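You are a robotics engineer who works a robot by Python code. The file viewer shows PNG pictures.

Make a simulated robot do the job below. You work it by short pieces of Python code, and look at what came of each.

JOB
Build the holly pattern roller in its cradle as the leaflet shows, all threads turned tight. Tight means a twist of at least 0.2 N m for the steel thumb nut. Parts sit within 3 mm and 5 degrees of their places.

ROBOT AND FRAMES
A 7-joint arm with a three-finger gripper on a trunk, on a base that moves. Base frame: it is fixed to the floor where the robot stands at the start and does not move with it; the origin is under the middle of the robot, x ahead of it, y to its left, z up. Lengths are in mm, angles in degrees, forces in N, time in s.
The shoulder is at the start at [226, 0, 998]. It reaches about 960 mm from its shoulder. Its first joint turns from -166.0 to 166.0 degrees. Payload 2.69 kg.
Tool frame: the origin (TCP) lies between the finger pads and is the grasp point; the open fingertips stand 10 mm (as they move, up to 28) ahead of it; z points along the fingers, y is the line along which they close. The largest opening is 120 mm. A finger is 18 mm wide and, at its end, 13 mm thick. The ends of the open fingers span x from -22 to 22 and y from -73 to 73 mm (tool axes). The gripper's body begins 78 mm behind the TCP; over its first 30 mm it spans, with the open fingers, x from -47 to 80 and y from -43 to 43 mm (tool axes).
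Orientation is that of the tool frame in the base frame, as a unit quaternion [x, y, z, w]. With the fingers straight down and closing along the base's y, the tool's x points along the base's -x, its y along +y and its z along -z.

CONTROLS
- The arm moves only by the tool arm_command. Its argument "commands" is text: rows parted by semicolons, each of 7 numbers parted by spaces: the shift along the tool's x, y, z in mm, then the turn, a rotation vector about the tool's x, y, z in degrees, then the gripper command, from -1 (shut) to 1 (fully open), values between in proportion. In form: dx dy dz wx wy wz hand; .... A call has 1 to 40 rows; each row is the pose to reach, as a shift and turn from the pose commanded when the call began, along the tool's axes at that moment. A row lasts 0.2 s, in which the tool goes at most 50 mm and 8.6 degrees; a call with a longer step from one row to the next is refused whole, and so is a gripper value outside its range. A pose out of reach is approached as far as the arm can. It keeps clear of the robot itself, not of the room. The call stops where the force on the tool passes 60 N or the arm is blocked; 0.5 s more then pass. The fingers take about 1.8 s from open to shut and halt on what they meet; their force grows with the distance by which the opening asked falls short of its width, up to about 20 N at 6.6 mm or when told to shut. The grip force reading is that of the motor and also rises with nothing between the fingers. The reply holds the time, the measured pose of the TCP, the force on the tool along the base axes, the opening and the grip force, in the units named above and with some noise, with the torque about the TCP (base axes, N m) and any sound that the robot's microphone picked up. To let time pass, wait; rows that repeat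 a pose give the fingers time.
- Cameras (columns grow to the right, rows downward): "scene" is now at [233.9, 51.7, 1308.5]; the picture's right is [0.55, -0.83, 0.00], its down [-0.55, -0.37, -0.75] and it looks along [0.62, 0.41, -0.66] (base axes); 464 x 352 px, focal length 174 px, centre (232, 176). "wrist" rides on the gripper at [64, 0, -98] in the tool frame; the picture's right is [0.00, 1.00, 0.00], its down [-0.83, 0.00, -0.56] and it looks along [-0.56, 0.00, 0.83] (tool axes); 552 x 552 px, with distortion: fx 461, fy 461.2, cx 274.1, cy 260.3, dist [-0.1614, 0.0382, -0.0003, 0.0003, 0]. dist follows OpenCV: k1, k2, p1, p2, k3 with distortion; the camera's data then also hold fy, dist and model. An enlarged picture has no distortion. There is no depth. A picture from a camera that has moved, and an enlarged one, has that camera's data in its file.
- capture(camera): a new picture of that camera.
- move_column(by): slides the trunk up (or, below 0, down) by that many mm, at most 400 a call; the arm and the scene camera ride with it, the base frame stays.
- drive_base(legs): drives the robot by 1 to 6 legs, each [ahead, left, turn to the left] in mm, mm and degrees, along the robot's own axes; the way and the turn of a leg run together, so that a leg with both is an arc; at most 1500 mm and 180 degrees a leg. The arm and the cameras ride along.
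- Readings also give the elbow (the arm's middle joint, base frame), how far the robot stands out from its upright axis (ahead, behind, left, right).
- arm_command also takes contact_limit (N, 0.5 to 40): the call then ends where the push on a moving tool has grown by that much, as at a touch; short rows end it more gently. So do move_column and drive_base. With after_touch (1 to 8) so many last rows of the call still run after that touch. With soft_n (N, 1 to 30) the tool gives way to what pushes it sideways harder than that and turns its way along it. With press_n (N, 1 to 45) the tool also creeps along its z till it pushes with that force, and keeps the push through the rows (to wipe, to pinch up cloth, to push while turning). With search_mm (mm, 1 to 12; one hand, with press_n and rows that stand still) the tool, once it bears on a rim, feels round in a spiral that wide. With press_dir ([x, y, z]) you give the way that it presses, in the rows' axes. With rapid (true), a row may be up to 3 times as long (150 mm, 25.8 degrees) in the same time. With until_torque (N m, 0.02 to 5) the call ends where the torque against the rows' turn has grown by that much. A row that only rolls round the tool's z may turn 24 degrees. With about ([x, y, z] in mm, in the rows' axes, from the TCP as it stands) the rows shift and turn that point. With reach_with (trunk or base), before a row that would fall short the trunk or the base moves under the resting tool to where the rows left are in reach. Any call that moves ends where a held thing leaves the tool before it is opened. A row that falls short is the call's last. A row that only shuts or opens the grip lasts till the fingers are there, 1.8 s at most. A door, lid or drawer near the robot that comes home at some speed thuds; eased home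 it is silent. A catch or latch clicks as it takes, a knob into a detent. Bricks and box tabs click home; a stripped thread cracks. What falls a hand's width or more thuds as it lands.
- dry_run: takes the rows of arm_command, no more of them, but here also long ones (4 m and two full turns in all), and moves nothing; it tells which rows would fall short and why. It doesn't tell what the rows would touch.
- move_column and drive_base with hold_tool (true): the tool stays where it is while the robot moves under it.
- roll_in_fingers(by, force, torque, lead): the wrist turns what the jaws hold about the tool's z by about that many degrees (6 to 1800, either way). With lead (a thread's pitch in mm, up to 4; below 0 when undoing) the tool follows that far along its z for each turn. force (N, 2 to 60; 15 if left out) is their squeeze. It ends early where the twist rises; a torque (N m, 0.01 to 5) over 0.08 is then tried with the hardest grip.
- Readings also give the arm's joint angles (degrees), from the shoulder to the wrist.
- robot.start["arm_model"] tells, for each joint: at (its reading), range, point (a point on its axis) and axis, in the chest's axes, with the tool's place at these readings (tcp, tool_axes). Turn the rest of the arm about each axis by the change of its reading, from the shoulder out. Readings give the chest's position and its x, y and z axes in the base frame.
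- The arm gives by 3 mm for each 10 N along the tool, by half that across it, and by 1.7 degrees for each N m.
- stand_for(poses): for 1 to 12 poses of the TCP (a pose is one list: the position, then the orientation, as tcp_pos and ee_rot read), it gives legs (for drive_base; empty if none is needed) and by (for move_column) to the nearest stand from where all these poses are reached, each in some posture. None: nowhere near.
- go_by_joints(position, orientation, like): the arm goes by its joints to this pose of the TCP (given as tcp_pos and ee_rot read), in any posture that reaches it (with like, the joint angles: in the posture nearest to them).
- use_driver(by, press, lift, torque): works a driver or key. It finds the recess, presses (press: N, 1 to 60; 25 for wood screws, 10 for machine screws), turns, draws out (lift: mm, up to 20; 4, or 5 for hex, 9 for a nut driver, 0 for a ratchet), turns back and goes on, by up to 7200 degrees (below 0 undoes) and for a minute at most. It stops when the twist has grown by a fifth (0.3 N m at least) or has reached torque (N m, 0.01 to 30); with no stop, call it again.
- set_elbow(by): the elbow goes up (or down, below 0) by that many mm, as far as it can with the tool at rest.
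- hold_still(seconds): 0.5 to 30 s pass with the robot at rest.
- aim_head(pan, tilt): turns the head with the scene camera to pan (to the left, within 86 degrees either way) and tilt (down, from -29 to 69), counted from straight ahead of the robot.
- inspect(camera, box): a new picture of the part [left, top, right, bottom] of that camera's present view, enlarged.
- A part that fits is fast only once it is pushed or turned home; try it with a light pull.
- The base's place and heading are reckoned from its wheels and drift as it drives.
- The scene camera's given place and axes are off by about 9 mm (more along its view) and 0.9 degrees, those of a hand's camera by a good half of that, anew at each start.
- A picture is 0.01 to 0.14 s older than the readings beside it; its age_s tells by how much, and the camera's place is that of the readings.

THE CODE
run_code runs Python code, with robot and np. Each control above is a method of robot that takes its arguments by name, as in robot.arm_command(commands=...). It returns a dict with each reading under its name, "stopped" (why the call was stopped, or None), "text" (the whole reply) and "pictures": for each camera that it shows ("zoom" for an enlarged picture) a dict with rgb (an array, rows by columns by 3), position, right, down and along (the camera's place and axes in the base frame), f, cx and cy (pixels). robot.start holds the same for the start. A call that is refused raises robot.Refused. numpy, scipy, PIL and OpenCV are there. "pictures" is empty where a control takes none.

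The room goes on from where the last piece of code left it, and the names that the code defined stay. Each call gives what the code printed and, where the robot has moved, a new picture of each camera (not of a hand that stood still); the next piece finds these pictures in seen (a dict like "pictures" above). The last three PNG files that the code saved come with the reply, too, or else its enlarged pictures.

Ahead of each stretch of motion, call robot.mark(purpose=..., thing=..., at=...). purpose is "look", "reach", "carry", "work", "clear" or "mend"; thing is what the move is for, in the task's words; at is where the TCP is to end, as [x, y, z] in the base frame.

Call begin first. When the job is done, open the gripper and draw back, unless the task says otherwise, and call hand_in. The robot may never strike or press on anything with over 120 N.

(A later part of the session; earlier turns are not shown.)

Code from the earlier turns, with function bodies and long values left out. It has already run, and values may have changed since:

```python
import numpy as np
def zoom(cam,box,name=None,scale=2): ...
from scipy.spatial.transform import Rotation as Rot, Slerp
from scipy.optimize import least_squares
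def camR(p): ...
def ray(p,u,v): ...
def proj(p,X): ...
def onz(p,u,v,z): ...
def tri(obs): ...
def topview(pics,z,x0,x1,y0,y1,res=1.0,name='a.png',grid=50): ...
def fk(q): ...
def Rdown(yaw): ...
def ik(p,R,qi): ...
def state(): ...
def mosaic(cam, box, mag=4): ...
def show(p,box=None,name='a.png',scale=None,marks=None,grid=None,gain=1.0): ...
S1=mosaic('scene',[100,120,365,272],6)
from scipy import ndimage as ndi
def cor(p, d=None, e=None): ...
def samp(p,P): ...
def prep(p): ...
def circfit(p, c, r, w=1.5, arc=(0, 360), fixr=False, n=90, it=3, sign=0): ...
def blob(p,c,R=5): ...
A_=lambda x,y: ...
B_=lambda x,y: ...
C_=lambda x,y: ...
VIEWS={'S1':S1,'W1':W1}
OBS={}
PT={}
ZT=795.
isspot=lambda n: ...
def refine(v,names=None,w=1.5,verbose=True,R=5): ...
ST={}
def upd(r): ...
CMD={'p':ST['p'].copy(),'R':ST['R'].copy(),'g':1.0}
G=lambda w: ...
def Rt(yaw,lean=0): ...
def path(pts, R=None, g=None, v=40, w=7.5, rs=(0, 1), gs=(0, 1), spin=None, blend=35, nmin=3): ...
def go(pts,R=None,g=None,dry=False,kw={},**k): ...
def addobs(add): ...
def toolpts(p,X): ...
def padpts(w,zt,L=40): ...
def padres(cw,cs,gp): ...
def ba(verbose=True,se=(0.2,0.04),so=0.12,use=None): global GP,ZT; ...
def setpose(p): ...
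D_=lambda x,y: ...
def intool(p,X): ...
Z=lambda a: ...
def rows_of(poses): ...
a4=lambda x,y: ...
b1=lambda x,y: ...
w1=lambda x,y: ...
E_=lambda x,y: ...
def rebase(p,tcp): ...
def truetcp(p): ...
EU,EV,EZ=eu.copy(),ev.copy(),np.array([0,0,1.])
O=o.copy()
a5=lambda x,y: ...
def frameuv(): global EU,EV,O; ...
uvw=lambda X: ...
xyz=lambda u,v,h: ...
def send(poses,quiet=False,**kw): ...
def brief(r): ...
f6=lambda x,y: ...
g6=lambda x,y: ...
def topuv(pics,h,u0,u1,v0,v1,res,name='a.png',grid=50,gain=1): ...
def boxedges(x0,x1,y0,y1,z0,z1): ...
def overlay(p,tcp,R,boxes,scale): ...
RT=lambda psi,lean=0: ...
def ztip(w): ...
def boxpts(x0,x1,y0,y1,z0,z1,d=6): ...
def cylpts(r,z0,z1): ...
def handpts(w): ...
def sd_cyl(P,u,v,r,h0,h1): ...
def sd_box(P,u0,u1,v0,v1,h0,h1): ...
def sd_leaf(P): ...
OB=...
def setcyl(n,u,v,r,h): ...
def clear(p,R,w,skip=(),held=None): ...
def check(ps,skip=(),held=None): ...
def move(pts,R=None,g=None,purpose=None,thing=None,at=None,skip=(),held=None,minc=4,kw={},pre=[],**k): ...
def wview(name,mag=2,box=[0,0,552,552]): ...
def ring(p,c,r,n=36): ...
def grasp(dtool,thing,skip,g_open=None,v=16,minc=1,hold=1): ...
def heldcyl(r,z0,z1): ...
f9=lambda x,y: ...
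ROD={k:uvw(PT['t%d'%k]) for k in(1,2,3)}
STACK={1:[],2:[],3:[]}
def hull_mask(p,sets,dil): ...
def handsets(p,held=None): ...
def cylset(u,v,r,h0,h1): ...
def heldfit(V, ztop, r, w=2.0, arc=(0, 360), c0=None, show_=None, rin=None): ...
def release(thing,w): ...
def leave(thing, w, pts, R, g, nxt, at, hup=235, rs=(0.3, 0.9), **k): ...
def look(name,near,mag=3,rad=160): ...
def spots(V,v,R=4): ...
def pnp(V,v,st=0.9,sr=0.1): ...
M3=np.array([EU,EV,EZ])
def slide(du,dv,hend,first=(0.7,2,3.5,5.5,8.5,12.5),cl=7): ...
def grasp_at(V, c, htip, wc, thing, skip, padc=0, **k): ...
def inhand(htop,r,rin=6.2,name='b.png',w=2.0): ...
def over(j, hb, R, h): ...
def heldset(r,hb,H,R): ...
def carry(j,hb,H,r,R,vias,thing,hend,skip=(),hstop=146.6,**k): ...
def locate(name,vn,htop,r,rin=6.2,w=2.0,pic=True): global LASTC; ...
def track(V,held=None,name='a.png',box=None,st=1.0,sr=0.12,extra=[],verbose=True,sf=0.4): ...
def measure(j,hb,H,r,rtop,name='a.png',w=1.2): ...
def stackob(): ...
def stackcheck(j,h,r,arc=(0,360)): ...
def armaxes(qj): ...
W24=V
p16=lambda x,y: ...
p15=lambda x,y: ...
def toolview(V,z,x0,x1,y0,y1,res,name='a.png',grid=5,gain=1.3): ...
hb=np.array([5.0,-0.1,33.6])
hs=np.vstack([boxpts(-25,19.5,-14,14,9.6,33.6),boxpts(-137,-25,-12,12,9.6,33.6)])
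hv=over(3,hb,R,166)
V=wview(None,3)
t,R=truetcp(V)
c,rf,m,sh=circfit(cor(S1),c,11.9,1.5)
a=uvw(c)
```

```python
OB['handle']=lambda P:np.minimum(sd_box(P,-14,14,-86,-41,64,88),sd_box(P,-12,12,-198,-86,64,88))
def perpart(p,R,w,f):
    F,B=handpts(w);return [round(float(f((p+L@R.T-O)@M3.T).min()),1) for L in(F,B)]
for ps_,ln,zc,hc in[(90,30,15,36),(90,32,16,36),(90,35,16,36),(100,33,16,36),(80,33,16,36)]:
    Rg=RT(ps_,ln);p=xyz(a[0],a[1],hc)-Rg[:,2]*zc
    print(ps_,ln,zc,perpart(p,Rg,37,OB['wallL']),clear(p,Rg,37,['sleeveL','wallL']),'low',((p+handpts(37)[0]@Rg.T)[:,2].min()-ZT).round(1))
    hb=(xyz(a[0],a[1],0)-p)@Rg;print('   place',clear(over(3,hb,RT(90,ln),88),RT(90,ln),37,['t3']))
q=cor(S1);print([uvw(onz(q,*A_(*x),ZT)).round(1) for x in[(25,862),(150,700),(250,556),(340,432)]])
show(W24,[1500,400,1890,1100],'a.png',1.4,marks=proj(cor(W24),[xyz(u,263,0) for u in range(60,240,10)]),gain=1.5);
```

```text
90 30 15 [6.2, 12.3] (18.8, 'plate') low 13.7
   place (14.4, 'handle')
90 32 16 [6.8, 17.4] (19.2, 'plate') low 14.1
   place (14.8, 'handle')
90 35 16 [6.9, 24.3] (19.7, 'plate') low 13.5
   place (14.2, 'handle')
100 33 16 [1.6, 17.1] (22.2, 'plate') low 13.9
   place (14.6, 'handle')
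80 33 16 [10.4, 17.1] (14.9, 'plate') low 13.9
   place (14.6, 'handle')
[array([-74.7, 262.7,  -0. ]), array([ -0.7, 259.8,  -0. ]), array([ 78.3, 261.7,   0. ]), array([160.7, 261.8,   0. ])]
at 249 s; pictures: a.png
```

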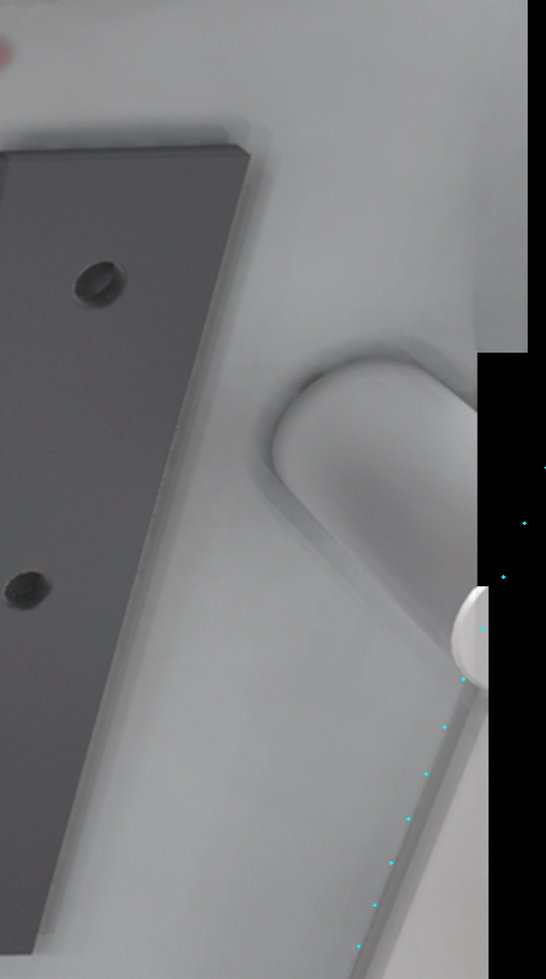

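```python
Rg=RT(80,33);gp_=xyz(a[0],a[1],36)-Rg[:,2]*16
OB.pop('handle')
release('wooden handle',42)
OB['handle']=lambda P:np.minimum(sd_box(P,-14,14,-86,-41,64,88),sd_box(P,-12,12,-198,-86,64,88))
r=move([np.r_[CMD['p'][:2],ZT+232],xyz(60,40,235),gp_-Rg[:,2]*150,gp_-Rg[:,2]*58],Rg,G(38),'reach','steel sleeve',gp_,rs=(0.3,0.85),gs=(0.35,0.8),v=45,blend=45)
STACK[3].append((20,64,88))
c,V=locate('sleeveL','W28',54,11.9,rin=8.28,w=2)
show(V,None,'a.png',0.55,marks=proj(cor(V),[xyz(u,263,0) for u in range(0,200,10)]),gain=1.3)
zoom('scene',[95,120,195,220],'c.png',2);
```

```text
time=249.5 | tcp_pos=[621.5, 440.7, 918.4] | wrist_force=[0.4, 0.3, 0.0] | mean force=[0.1, 0.02, -0.09] | ft_torque=[0.06, 0.0, -0.02] | grip_width=41.7 | grasp_force=0.1 | joint angles=[57.6, 109.4, -66.6, 137.4, -59.8, 90.4, -6.9] | chest z 998.2
rows 13 clearance (6.6, 'handle', 0)
time=252.7 | tcp_pos=[631.5, 699.2, 918.1] | wrist_force=[-0.2, 0.5, -0.7] | ft_torque=[-0.02, -0.01, -0.01] | grip_width=38.2 | grasp_force=0.1 | joint angles=[29.8, 101.9, -77.2, 124.2, -82.3, 61.8, 17.8] | chest z 999.9
spots []
sleeveL [ 72.27 231.9   54.  ] off map [-0.24  0.7 ] r 12.36 1.0 bore [0.34 0.45] 7.84 0.91 in tool [10.65 -0.09 59.57]
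at 253 s; pictures: scene, wrist, b.png, a.png, c.png
```

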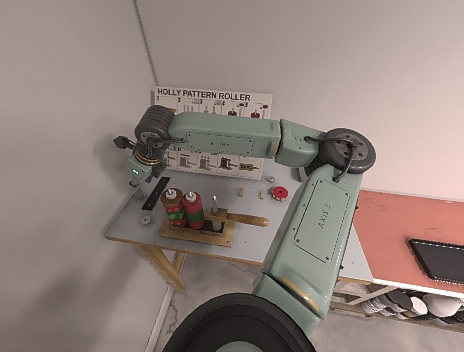

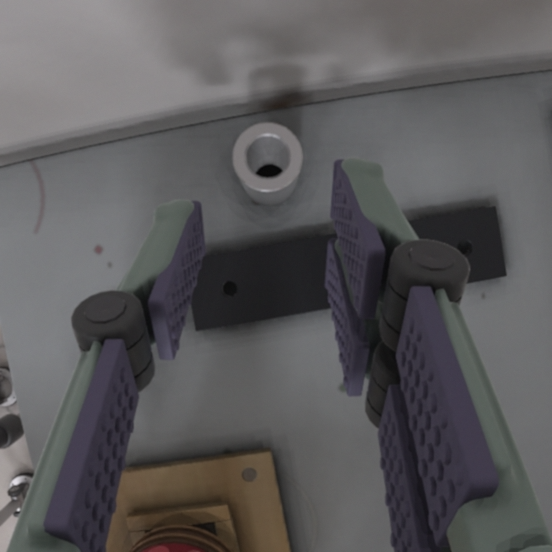

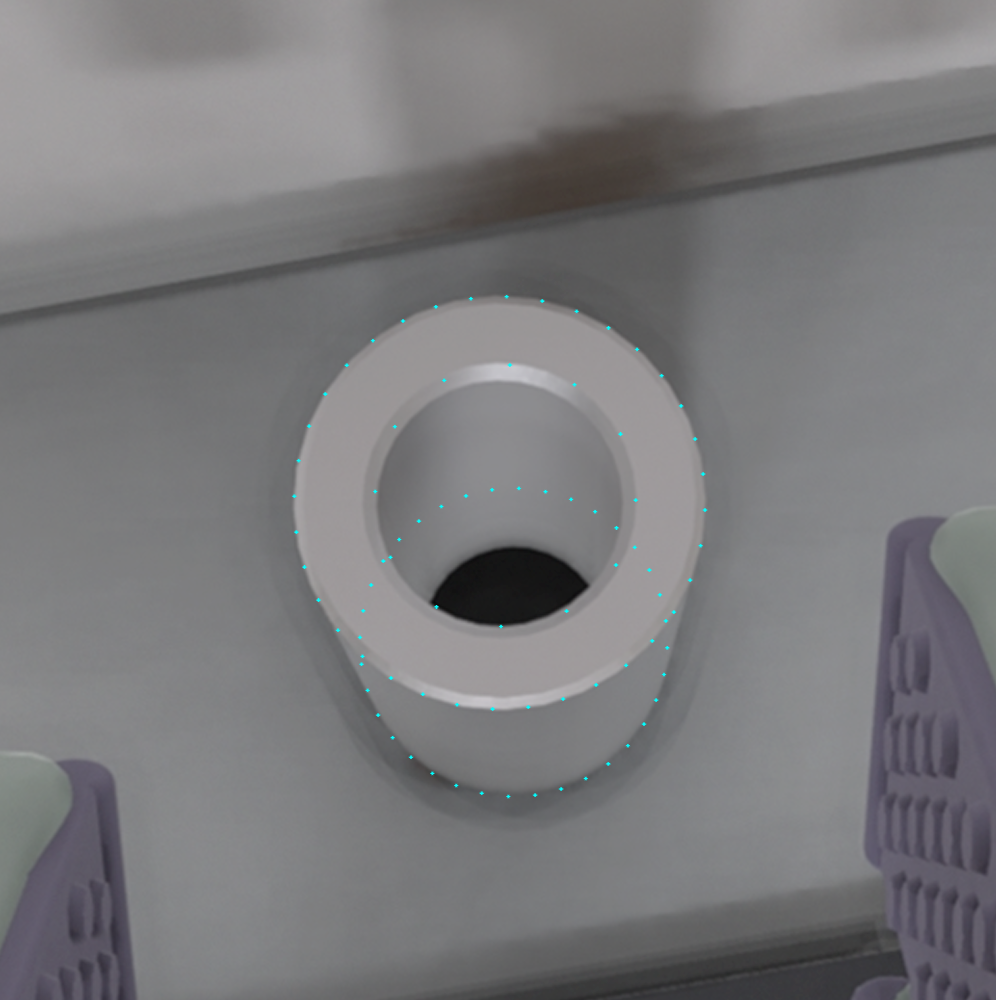

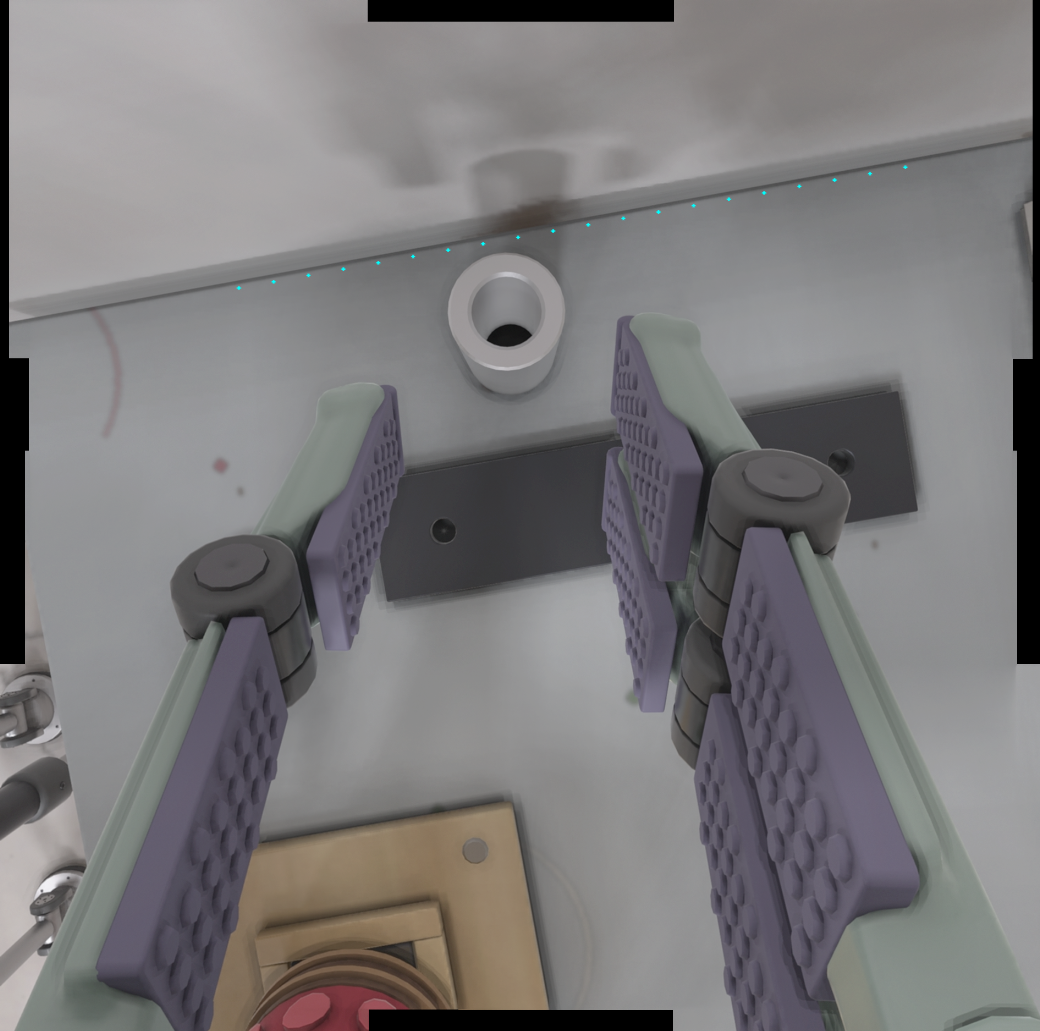

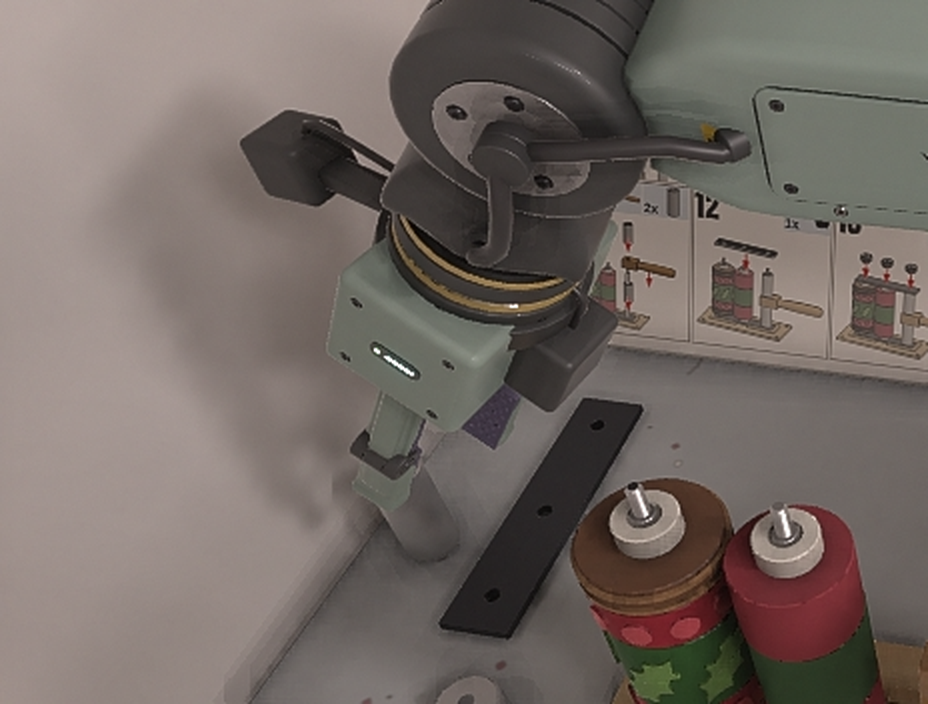

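```python
W28=V
c=c-0.3*EV
tgt=np.r_[c[:2],ZT+36]-CMD['R'][:,2]*16
r=grasp((tgt-CMD['p'])@CMD['R'],'steel sleeve',['sleeveL'])
h1,h2,V=inhand(54,12.2,rin=8.27,w=1.5)
show(V,None,'a.png',0.7,marks=ring(cor(V),np.r_[(truetcp(V)[0]+truetcp(V)[1]@h1)[:2],ZT],7.4),gain=1.3);
```

```text
clearance (10.1, 'wallL', 4)
time=254.8 | tcp_pos=[629.7, 732.1, 870.0] | wrist_force=[0.2, 0.0, 0.7] | mean force=[0.24, 0.07, -0.08] | ft_torque=[0.04, 0.04, -0.01] | grip_width=24.4 | grasp_force=20.0 | joint angles=[24.2, 99.8, -84.7, 122.1, -89.9, 57.8, 20.8] | chest z 999.9
spots []
tcp [ 70.5  222.93  49.63] held tool [ 9.89 -0.08  1.23] r 12.37 0.8 by size [10.71 -0.04 -0.05] bore [ 9.87 -0.1   1.21] 8.26 1.0
at 255 s; pictures: scene, wrist, b.png, a.png
```

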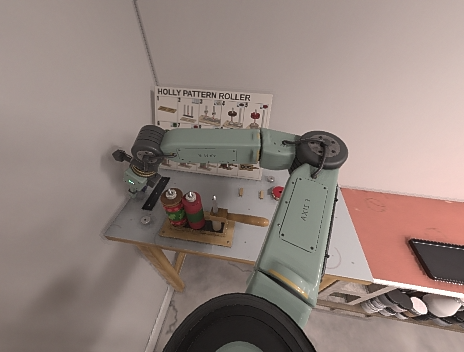

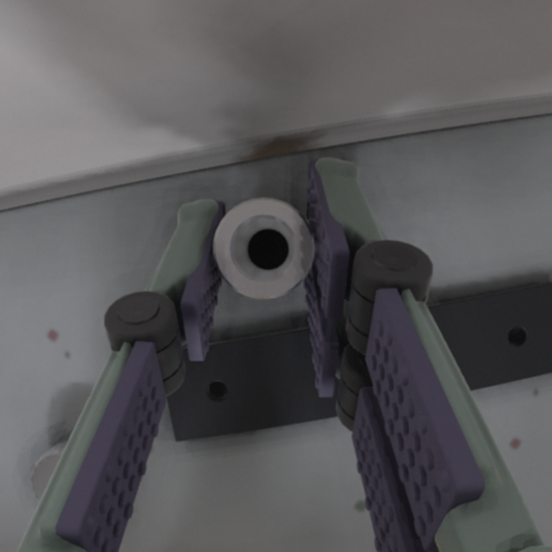

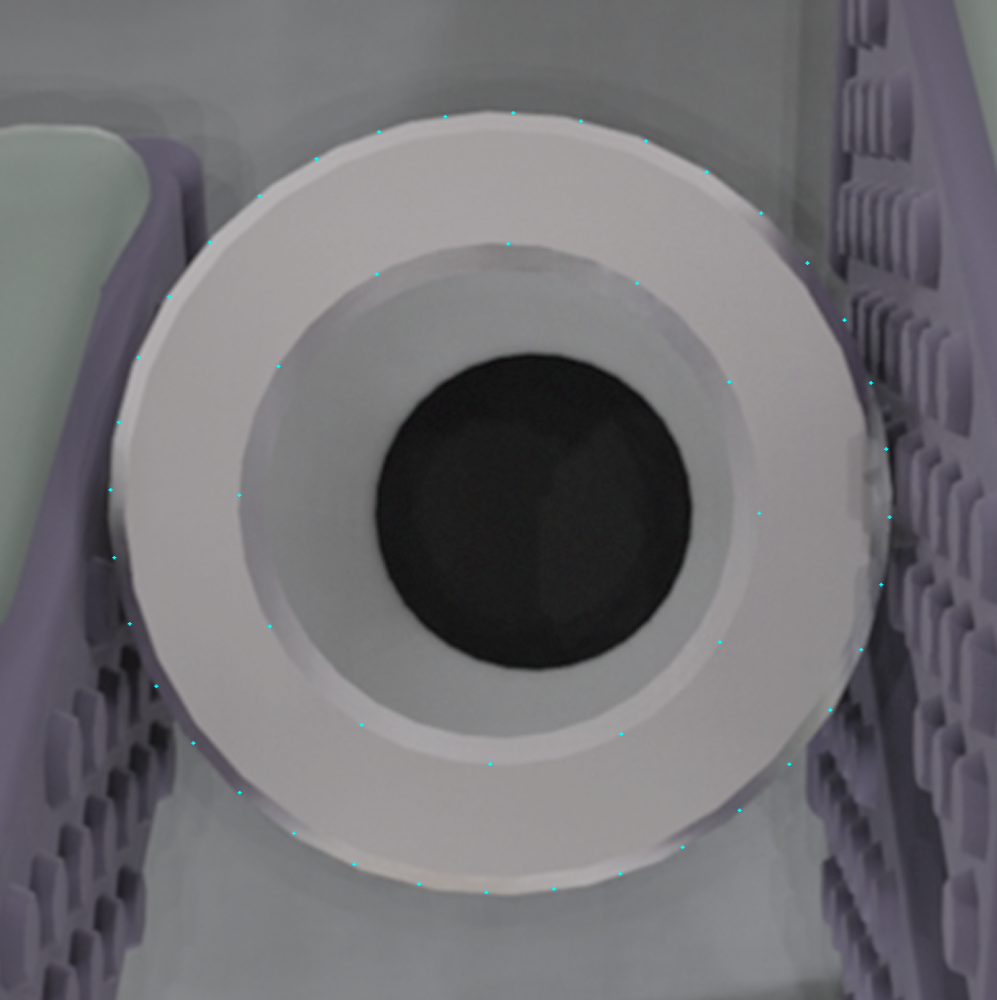

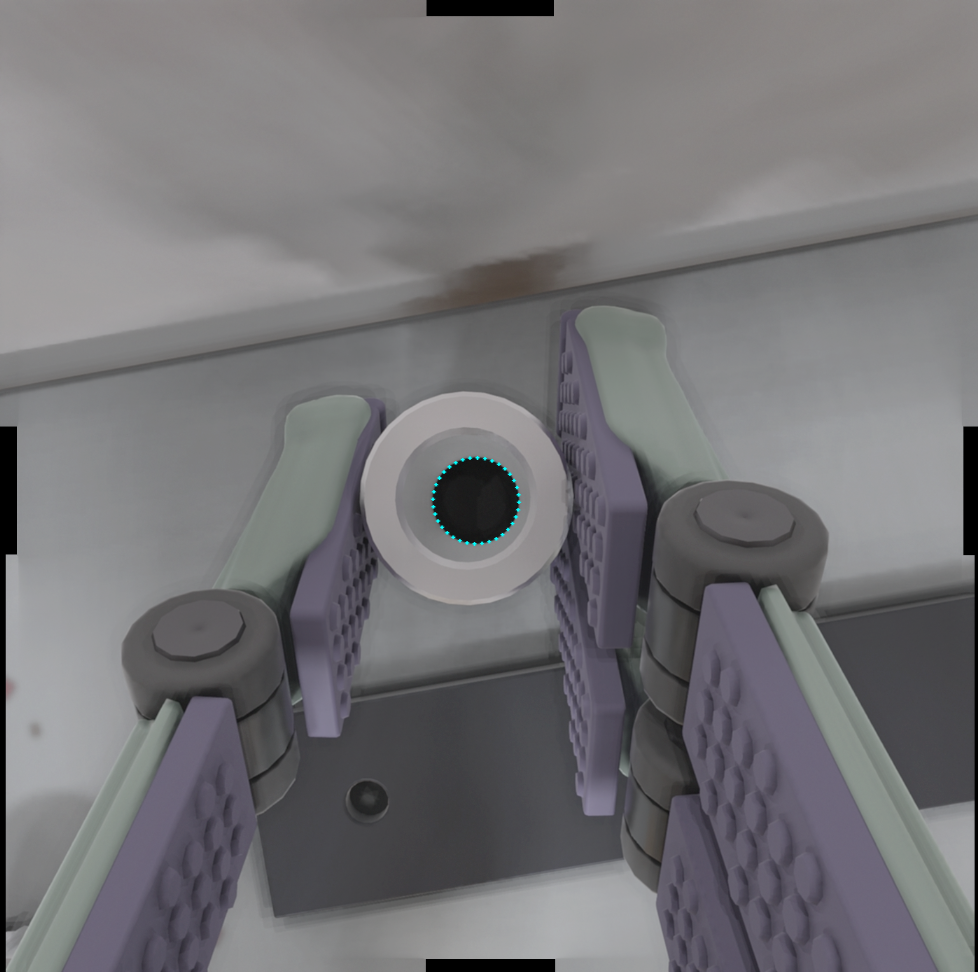

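```python
OB.pop('sleeveL');hb=np.array([-19.53,-0.09,46.5]);p0=CMD['p'].copy()
r=carry(3,hb,54,12.5,RT(105,33),[p0+xyz(0,-4,30)-O,xyz(75,150,190),xyz(50,0,245)],'steel sleeve',88,rs=(0.3,0.9))
assert not r['stopped']
d,err,V=measure(3,hb,54,12.5,12.3)
```

```text
rows 13 clearance (9.4, 'wallL', 0)
time=257.9 | tcp_pos=[623.8, 436.7, 1034.2] | wrist_force=[0.7, -0.1, -0.1] | ft_torque=[-0.03, 0.04, -0.03] | grip_width=24.4 | grasp_force=20.4 | joint angles=[58.6, 86.3, -45.3, 125.7, -46.5, 98.0, -24.3] | chest z 998.6
time=259.1 | tcp_pos=[623.5, 436.8, 1016.3] | wrist_force=[0.1, 0.4, 0.5] | ft_torque=[0.0, 0.01, -0.01] | grip_width=24.4 | grasp_force=20.4 | joint angles=[59.4, 84.2, -46.9, 127.6, -48.3, 97.5, -24.8] | chest z 998.6
e [-0.19  0.62 -1.07  0.02  0.01 -0.01] frame [-0.02  0.04 -0.  ] n 156 inl 0.85 
tcp err [-0.15 -0.75  1.13] bottom [ -0.42 -56.55 147.77] top seen - model [-0.03  0.07  0.  ] r 12.12 0.89 rod - part [0.36 0.6 ]
at 259 s; pictures: scene, wrist, a.png
```

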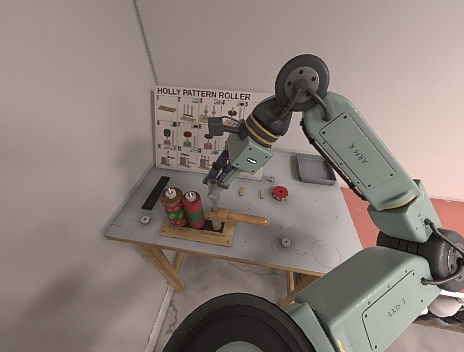

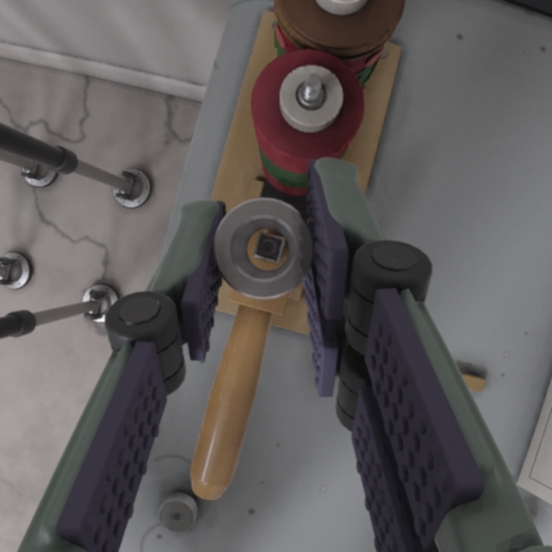

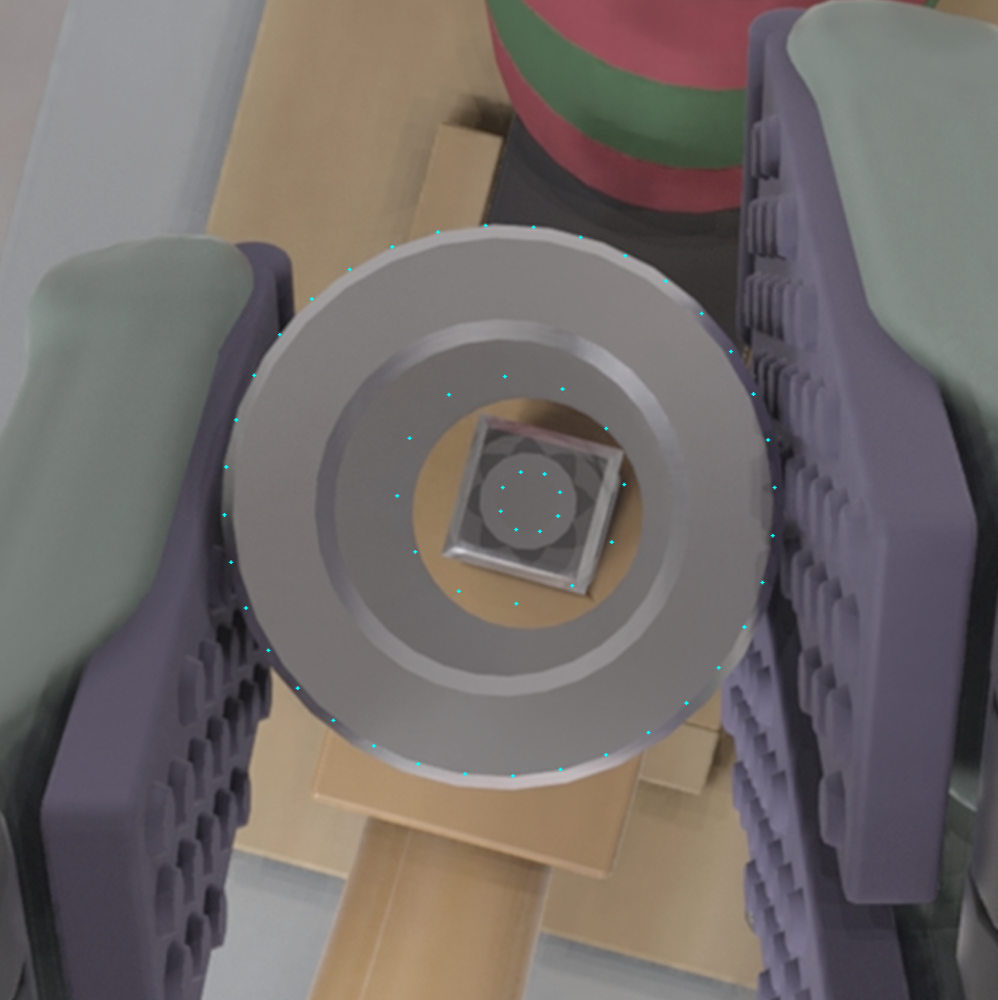

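```python
zoff=uvw(CMD['p'])[2]-146.6
r=slide(0.3,0.35,88.5+zoff,cl=6);print(uvw(CMD['p'])[2]-zoff)
assert uvw(CMD['p'])[2]-zoff<91
q=cor(W24);f24=lambda x,y:(1500+x/1.4,400+y/1.4)
print([uvw(onz(q,*f24(*x),ZT+4)).round(1) for x in[(100,283),(27,590)]],uvw(PT['ph2']),uvw(PT['ph3']))
gp_=xyz(96.8,184.3,28.3)
r=leave('steel sleeve',38,[xyz(50,30,240),gp_+[0,0,150],gp_+[0,0,50]],RT(179.4),G(46),'black top plate',gp_,hup=235,rs=(0.25,0.9),minc=4)
STACK[3].append((12.5,88,142));stackob()
V=wview('W29',3);spots(V,'W29');pnp(V,'W29');q=cor(V)
topuv([q],4,15,190,150,220,0.16,'a.png',10,gain=1.6);
S=stackcheck(3,142,12);show(S,None,'c.png',2);
```

```text
time=262.7 | tcp_pos=[625.2, 437.1, 958.8] | wrist_force=[-3.2, -0.3, 3.2] | ft_torque=[0.02, 0.08, 0.03] | grip_width=24.4 | grasp_force=19.9 | joint angles=[62.0, 77.3, -53.4, 132.8, -55.1, 96.4, -27.2] | chest z 998.7
88.49999999999997
[array([ 45. , 184.9,   4. ]), array([ 97.5, 184.6,   4. ])] [ 96.78 184.32   5.5 ] [156.72 183.76   5.56]
time=263.6 | tcp_pos=[625.1, 437.1, 958.8] | wrist_force=[0.2, -0.5, 0.5] | mean force=[-0.05, 0.43, 0.55] | ft_torque=[-0.03, 0.0, 0.03] | grip_width=38.6 | grasp_force=0.1 | joint angles=[62.0, 77.4, -53.3, 132.9, -55.1, 96.4, -27.0] | chest z 998.6
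rows 20 clearance (10.1, 'st2_3', 0)
time=268.1 | tcp_pos=[664.8, 698.5, 897.4] | wrist_force=[-0.1, -0.2, -0.8] | ft_torque=[-0.01, -0.04, -0.03] | grip_width=45.6 | grasp_force=0.0 | joint angles=[8.7, 100.6, -78.9, 100.1, -77.6, 98.9, -87.0] | chest z 998.5
spots [('s11', [-0.6, -0.5]), ('s14', [-0.6, -0.9])]
e [ 0.54  0.56  0.02  0.01 -0.03  0.03]
top of stack 3 h 143.6 expected 142 12.4 0.78
at 268 s; pictures: scene, wrist, a.png, c.png
```

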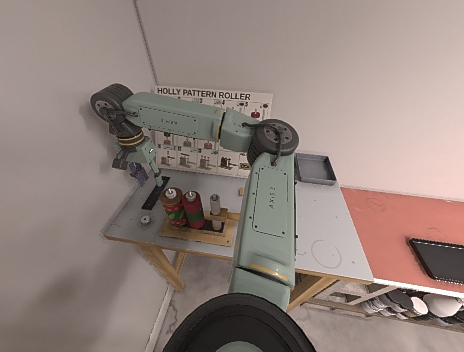

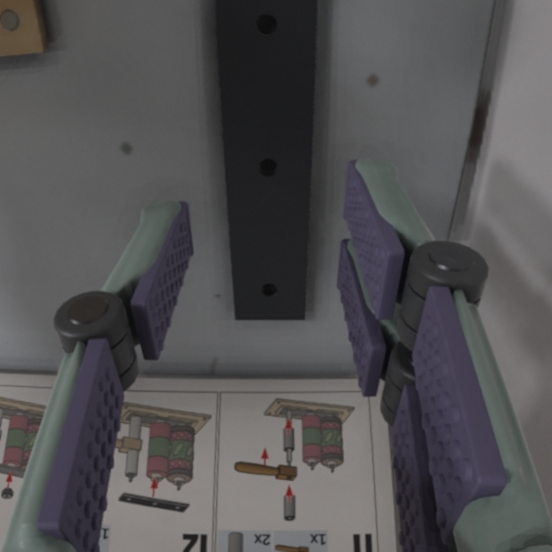

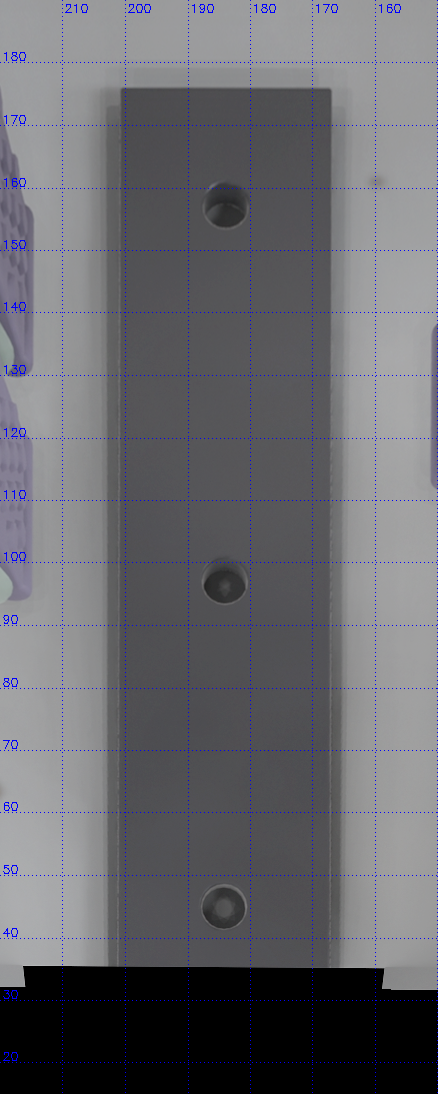

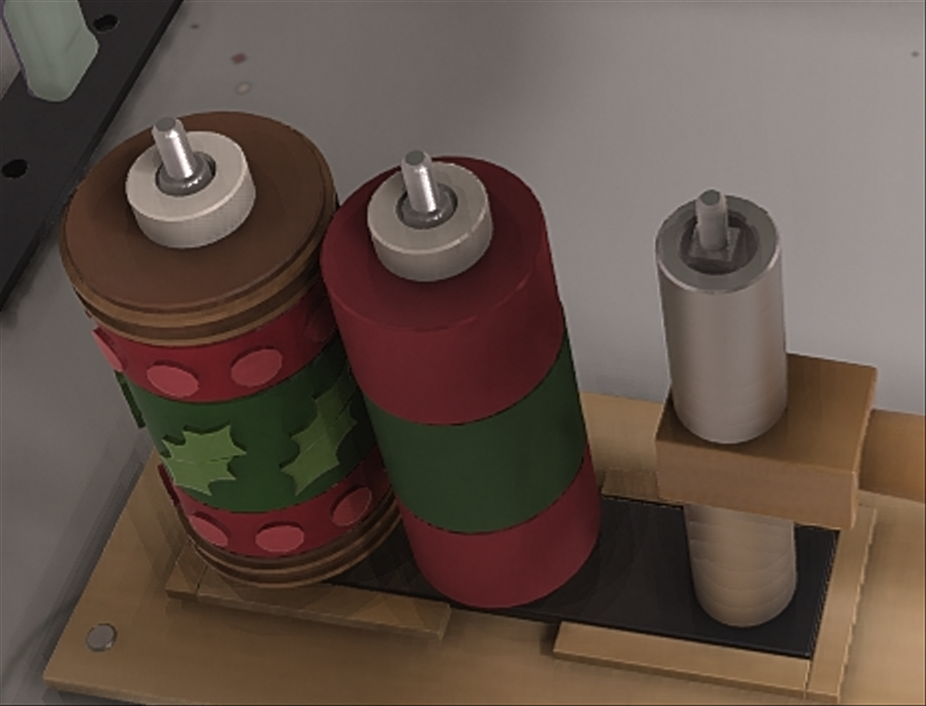

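```python
OB['plate']=lambda P:sd_box(P,26,176,167,201,0,4)
err=truetcp(V)[0]-CMD['p'];print(M3@err);Rg=RT(179.9);tgt=xyz(98,184.1,33)-0.35*err
robot.mark(purpose='reach',thing='black top plate',at=xyz(98,184.1,28.3).round(1).tolist())
r=go([tgt],Rg,G(42),v=16)
g=CMD['g'];r=send([(tgt-d*EZ,Rg,g) for d in(1.5,3,4,4.8,5.6,6.4,7.2,8)],contact_limit=2.5)
print(uvw(CMD['p']),uvw(ST['p']))
V=wview(None,3);VIEWS['tmp']=V
for k_ in [k_ for k_ in OBS if k_[0]=='tmp']:OBS.pop(k_)
spots(V,'tmp');pnp(V,'tmp');VIEWS.pop('tmp');print(uvw(truetcp(V)[0]))
show(V,[450,350,1450,1150],'a.png',1.1,gain=1.5);zoom('scene',[135,165,185,215],'b.png',2);
```

```text
[0.6  0.07 0.08]
time=269.4 | tcp_pos=[665.4, 701.0, 852.1] | wrist_force=[0.8, 0.6, -0.4] | ft_torque=[0.0, 0.02, -0.01] | grip_width=42.5 | grasp_force=0.3 | joint angles=[9.2, 97.3, -82.9, 101.9, -81.4, 95.5, -87.1] | chest z 998.5
time=271.1 | tcp_pos=[665.6, 698.4, 849.3] | wrist_force=[0.4, -0.1, 0.5] | ft_torque=[0.05, 0.02, 0.02] | grip_width=42.5 | grasp_force=0.0 | joint angles=[9.3, 97.1, -83.1, 102.3, -81.6, 95.2, -87.0] | chest z 998.5 stopped in row 6: the force on the tool changed by as much as was asked; the commanded pose now lies on the row's line, as far along as the tool got
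[ 97.79 184.08  29.41] [ 97.92 182.24  29.41]
spots [('s11', [-0.5, -0.6]), ('s14', [0.1, -0.9])]
e [ 0.52  0.35  0.38 -0.01 -0.03  0.04]
[ 98.31 184.11  29.27]
at 271 s; pictures: scene, wrist, a.png, b.png
```

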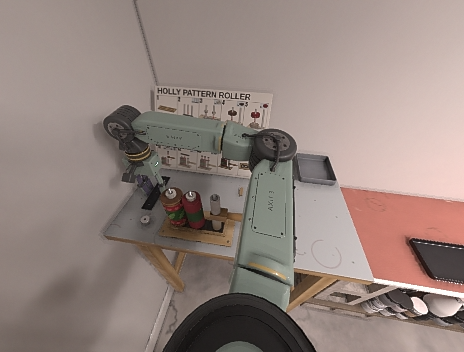

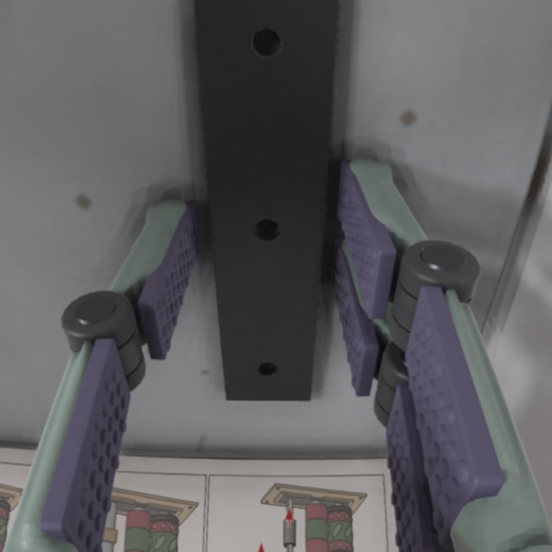

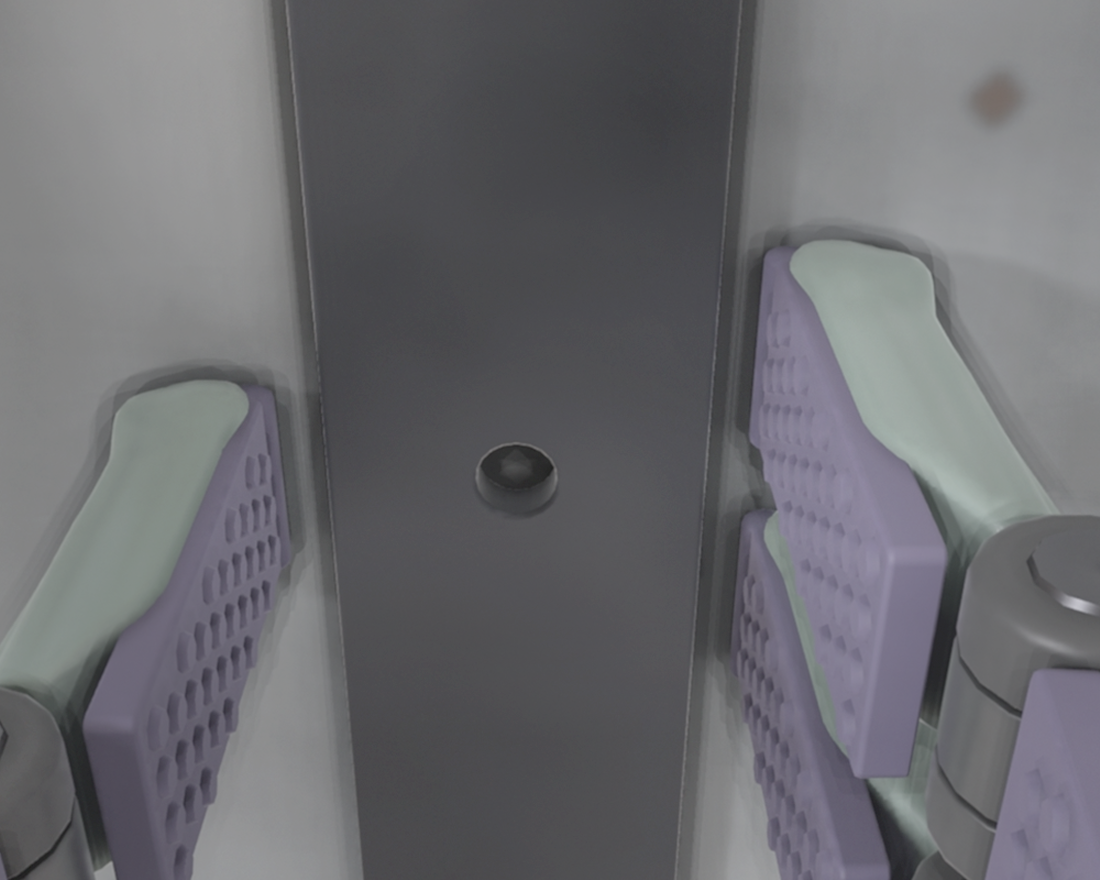

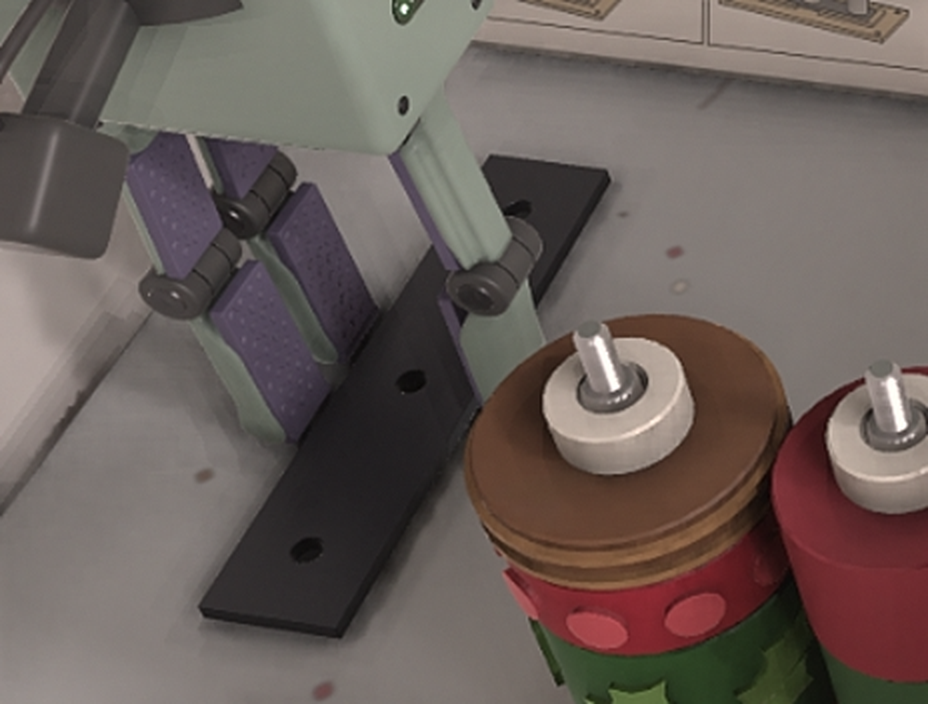

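```python
import inspect as _i
robot.mark(purpose='reach',thing='black top plate',at=CMD['p'].round(1).tolist())
r=send([(CMD['p'],CMD['R'],-1)])
V=wview('plateheld',3);spots(V,'plateheld');pnp(V,'plateheld');t,R=truetcp(V);print(uvw(t))
toolview(V,25.3,-85,85,-40,40,0.16,'a.png',grid=10)
show(V,None,'b.png',None,gain=1.3)
```

```text
time=271.8 | tcp_pos=[665.5, 698.4, 849.4] | wrist_force=[-0.6, -1.0, 0.1] | mean force=[0.12, 0.08, 0.11] | ft_torque=[0.0, 0.0, -0.02] | grip_width=34.2 | grasp_force=20.2 | joint angles=[9.3, 97.1, -83.1, 102.3, -81.6, 95.2, -87.0] | chest z 998.5
spots [('s11', [-0.6, -0.6]), ('s14', [-0.1, -0.9])]
e [ 0.55  0.41  0.31 -0.01 -0.03  0.04]
[ 98.3  184.15  29.4 ]
at 272 s; pictures: scene, wrist, a.png, b.png
```

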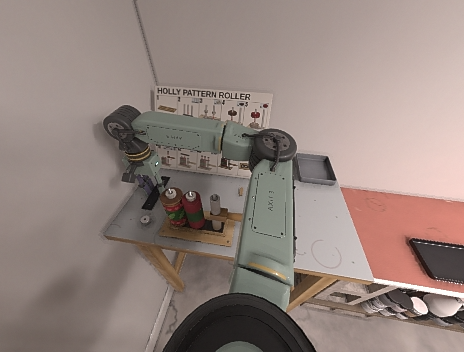

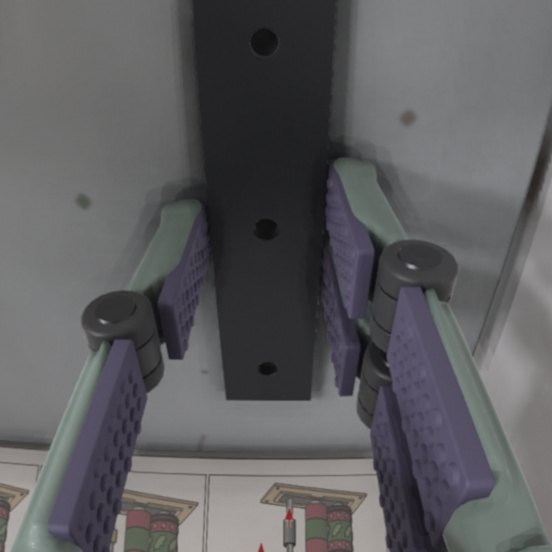

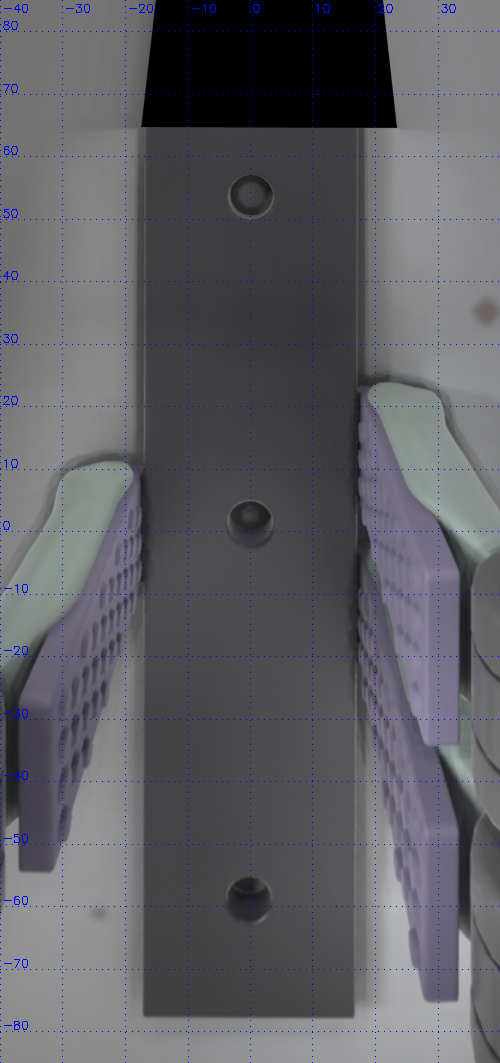

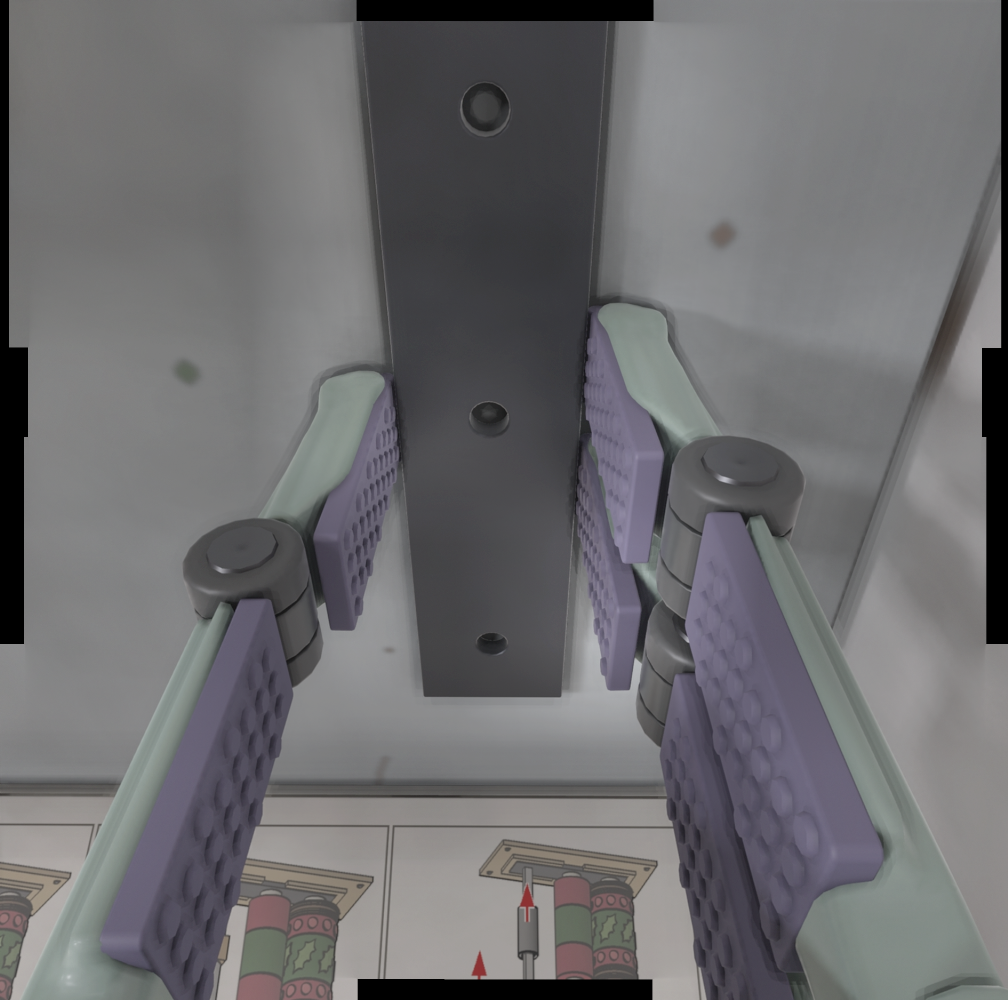

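```python
def platefit(V,guess,name='a.png',r0=3.6):
    # edge fit of the plate's pose in the tool frame: x0,y0,z0(top at middle hole), pitch(about y), roll(about x), yaw
    t,R=truetcp(V);q=cor(V)
    a=np.linspace(0,2*np.pi,40,endpoint=False);X=[];T=[];grp=[]
    for k,hx in enumerate((52,0,-60)):
        for a_ in a:X.append([hx+r0*np.cos(a_),r0*np.sin(a_),0]);T.append([-np.sin(a_),np.cos(a_),0]);grp.append('h%d'%k)
    for x in list(np.arange(28,60,1.5))+list(np.arange(-77,-50,1.5)):
        for s in(-1,1):X.append([x,s*PW/2,0]);T.append([1,0,0]);grp.append('e%d'%s)
    for y in np.arange(-14,15,1.):X.append([-79,y,0]);T.append([0,1,0]);grp.append('end')
    X=np.array(X,float);T=np.array(T,float);grp=np.array(grp);x=np.array(guess,float)
    def W(x,P):return t+(x[:3]+P@Rot.from_rotvec(np.radians(x[3:6])).as_matrix().T)@R.T
    for rng,fs in((1.2,0.3),(0.7,0.15),(0.5,0.1)):
        Xw=W(x,X);uv=proj(q,Xw);tt=proj(q,W(x,X+0.1*T))-uv;tt/=np.linalg.norm(tt,axis=1)[:,None];n=np.stack([-tt[:,1],tt[:,0]],1);sc=((Xw-q['position'])@q['along'])/q['f']
        ss=np.linspace(-rng,rng,33);P=uv[:,None,:]+n[:,None,:]*(ss[None,:]/sc[:,None])[...,None]
        I=np.stack([ndi.map_coordinates(V['fl'][...,c],[P[...,1],P[...,0]],order=1,mode='nearest') for c in range(3)],-1)
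        g=np.linalg.norm(ndi.gaussian_filter1d(I,1.0,axis=1,order=1,mode='nearest'),axis=2)/(ss[1]-ss[0]);j=np.clip((g*np.exp(-0.5*(ss/rng/0.9)**2)).argmax(1),1,31);i=np.arange(len(j))
        E=uv+n*(ss[j]/sc)[:,None];wt=np.clip(g[i,j]/40,0.05,1);res=lambda x:((proj(q,W(x,X))-E)*n).sum(1)*sc;w2=wt.copy()
        for it in range(5):
            x=least_squares(lambda x:np.r_[res(x)*np.sqrt(w2)/0.4,(x-guess)/np.array([3,3,1.5,0.7,1.5,2])],x).x;w2=wt/(1+(res(x)/fs)**2)
    rs=res(x);print('plate in tool',x,{g_:round(float(np.median(np.abs(rs[grp==g_]))),2) for g_ in map(str,np.unique(grp))})
    H=W(x,np.array([[52,0,0],[0,0,0],[-60,0,0.]]))
    if name:
        uv=proj(q,W(x,X));show(V,[uv[:,0].min()-120,uv[:,1].min()-20,uv[:,0].max()+120,uv[:,1].max()+40],name,None,marks=uv[::2],gain=1.5)
    return x,H
PW=33.7
xp,H=platefit(V,[1.3,0,25.3,0,0,0]);print([uvw(h) for h in H])
OB.pop('plate')
def plateset(x):
    P=boxpts(-79,71,-17,17,0,4,8);return x[:3]+P@Rot.from_rotvec(np.radians(x[3:6])).as_matrix().T
hs=plateset(xp)
R90=RT(90)
def overplate(x,R,h):
    # TCP that puts the middle hole's lower mouth over rod 2 at height h
    return xyz(ROD[2][0],ROD[2][1],h)-R@(x[:3]+[0,0,4])
hv=overplate(xp,R90,166);print(uvw(hv))
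pts=[xyz(97.8,184.1,110),xyz(85,165,215),xyz(25,40,235),hv+[0,0,22],hv]
ps=path(pts,R90,None,v=42,blend=55,rs=(0.25,0.8));print(len(ps),check(ps,['t1','t2','t3'],hs),check(ps[:-3],[],hs));print(robot.dry_run(commands=rows_of(ps))['text'])
for p,R,g in ps:print(uvw(p),clear(p,R,34,[],hs))
```

```text
plate in tool [ 1.66 -0.04 24.42 -0.08  0.39  0.19] {'e-1': 0.08, 'e1': 0.08, 'end': 0.03, 'h0': 0.06, 'h1': 0.09, 'h2': 0.06}
[array([ 44.7 , 184.04,   5.2 ]), array([ 96.7 , 184.03,   4.98]), array([156.7 , 184.02,   4.71])]
[ -0.08   2.39 194.42]
26 (23.5, 'st3_2', 25) (20.8, 't3', 22)
every row is in reach
[ 97.79 184.08  30.91] (27.7, 'nutL')
[ 97.79 184.08  35.4 ] (27.7, 'nutL')
[ 97.79 184.08  42.88] (27.7, 'nutL')
[ 97.79 184.08  53.35] (27.9, 'wallL')
[ 97.71 183.96  66.81] (28.1, 'wallL')
[ 97.36 183.44  83.26] (28.6, 'wallL')
[ 96.58 182.28 102.28] (29.8, 'wallL')
[ 95.38 180.48 121.6 ] (31.8, 'wallL')
[ 93.75 178.05 140.83] (34.0, 'wallL')
[ 91.7  175.   159.92] (37.1, 'wallL')
[ 88.8  170.28 178.54] (41.9, 'wallL')
[ 84.23 161.9  195.41] (43.2, 'wallL')
[ 77.85 149.46 208.8 ] (48.4, 'wallL')
[ 70.23 134.08 217.8 ] (57.6, 'wallL')
[ 62.04 117.15 222.6 ] (62.0, 't1')
[ 53.71  99.81 225.43] (50.8, 't1')
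[ 45.36  82.45 228.13] (44.9, 't1')
[ 36.8  65.1 230.1] (44.1, 't1')
[ 27.89  47.84 230.68] (44.6, 't1')
[ 18.68  31.25 228.99] (42.1, 't3')
[ 10.36  18.04 223.99] (37.0, 't3')
[  4.29   8.94 216.26] (29.4, 't3')
[  1.09   4.14 207.61] (20.8, 't3')
[  0.05   2.58 200.4 ] (13.5, 't3')
[ -0.08   2.39 195.92] (9.1, 't3')
[ -0.08   2.39 194.42] (7.6, 't3')
at 272 s; pictures: scene, wrist, a.png
```

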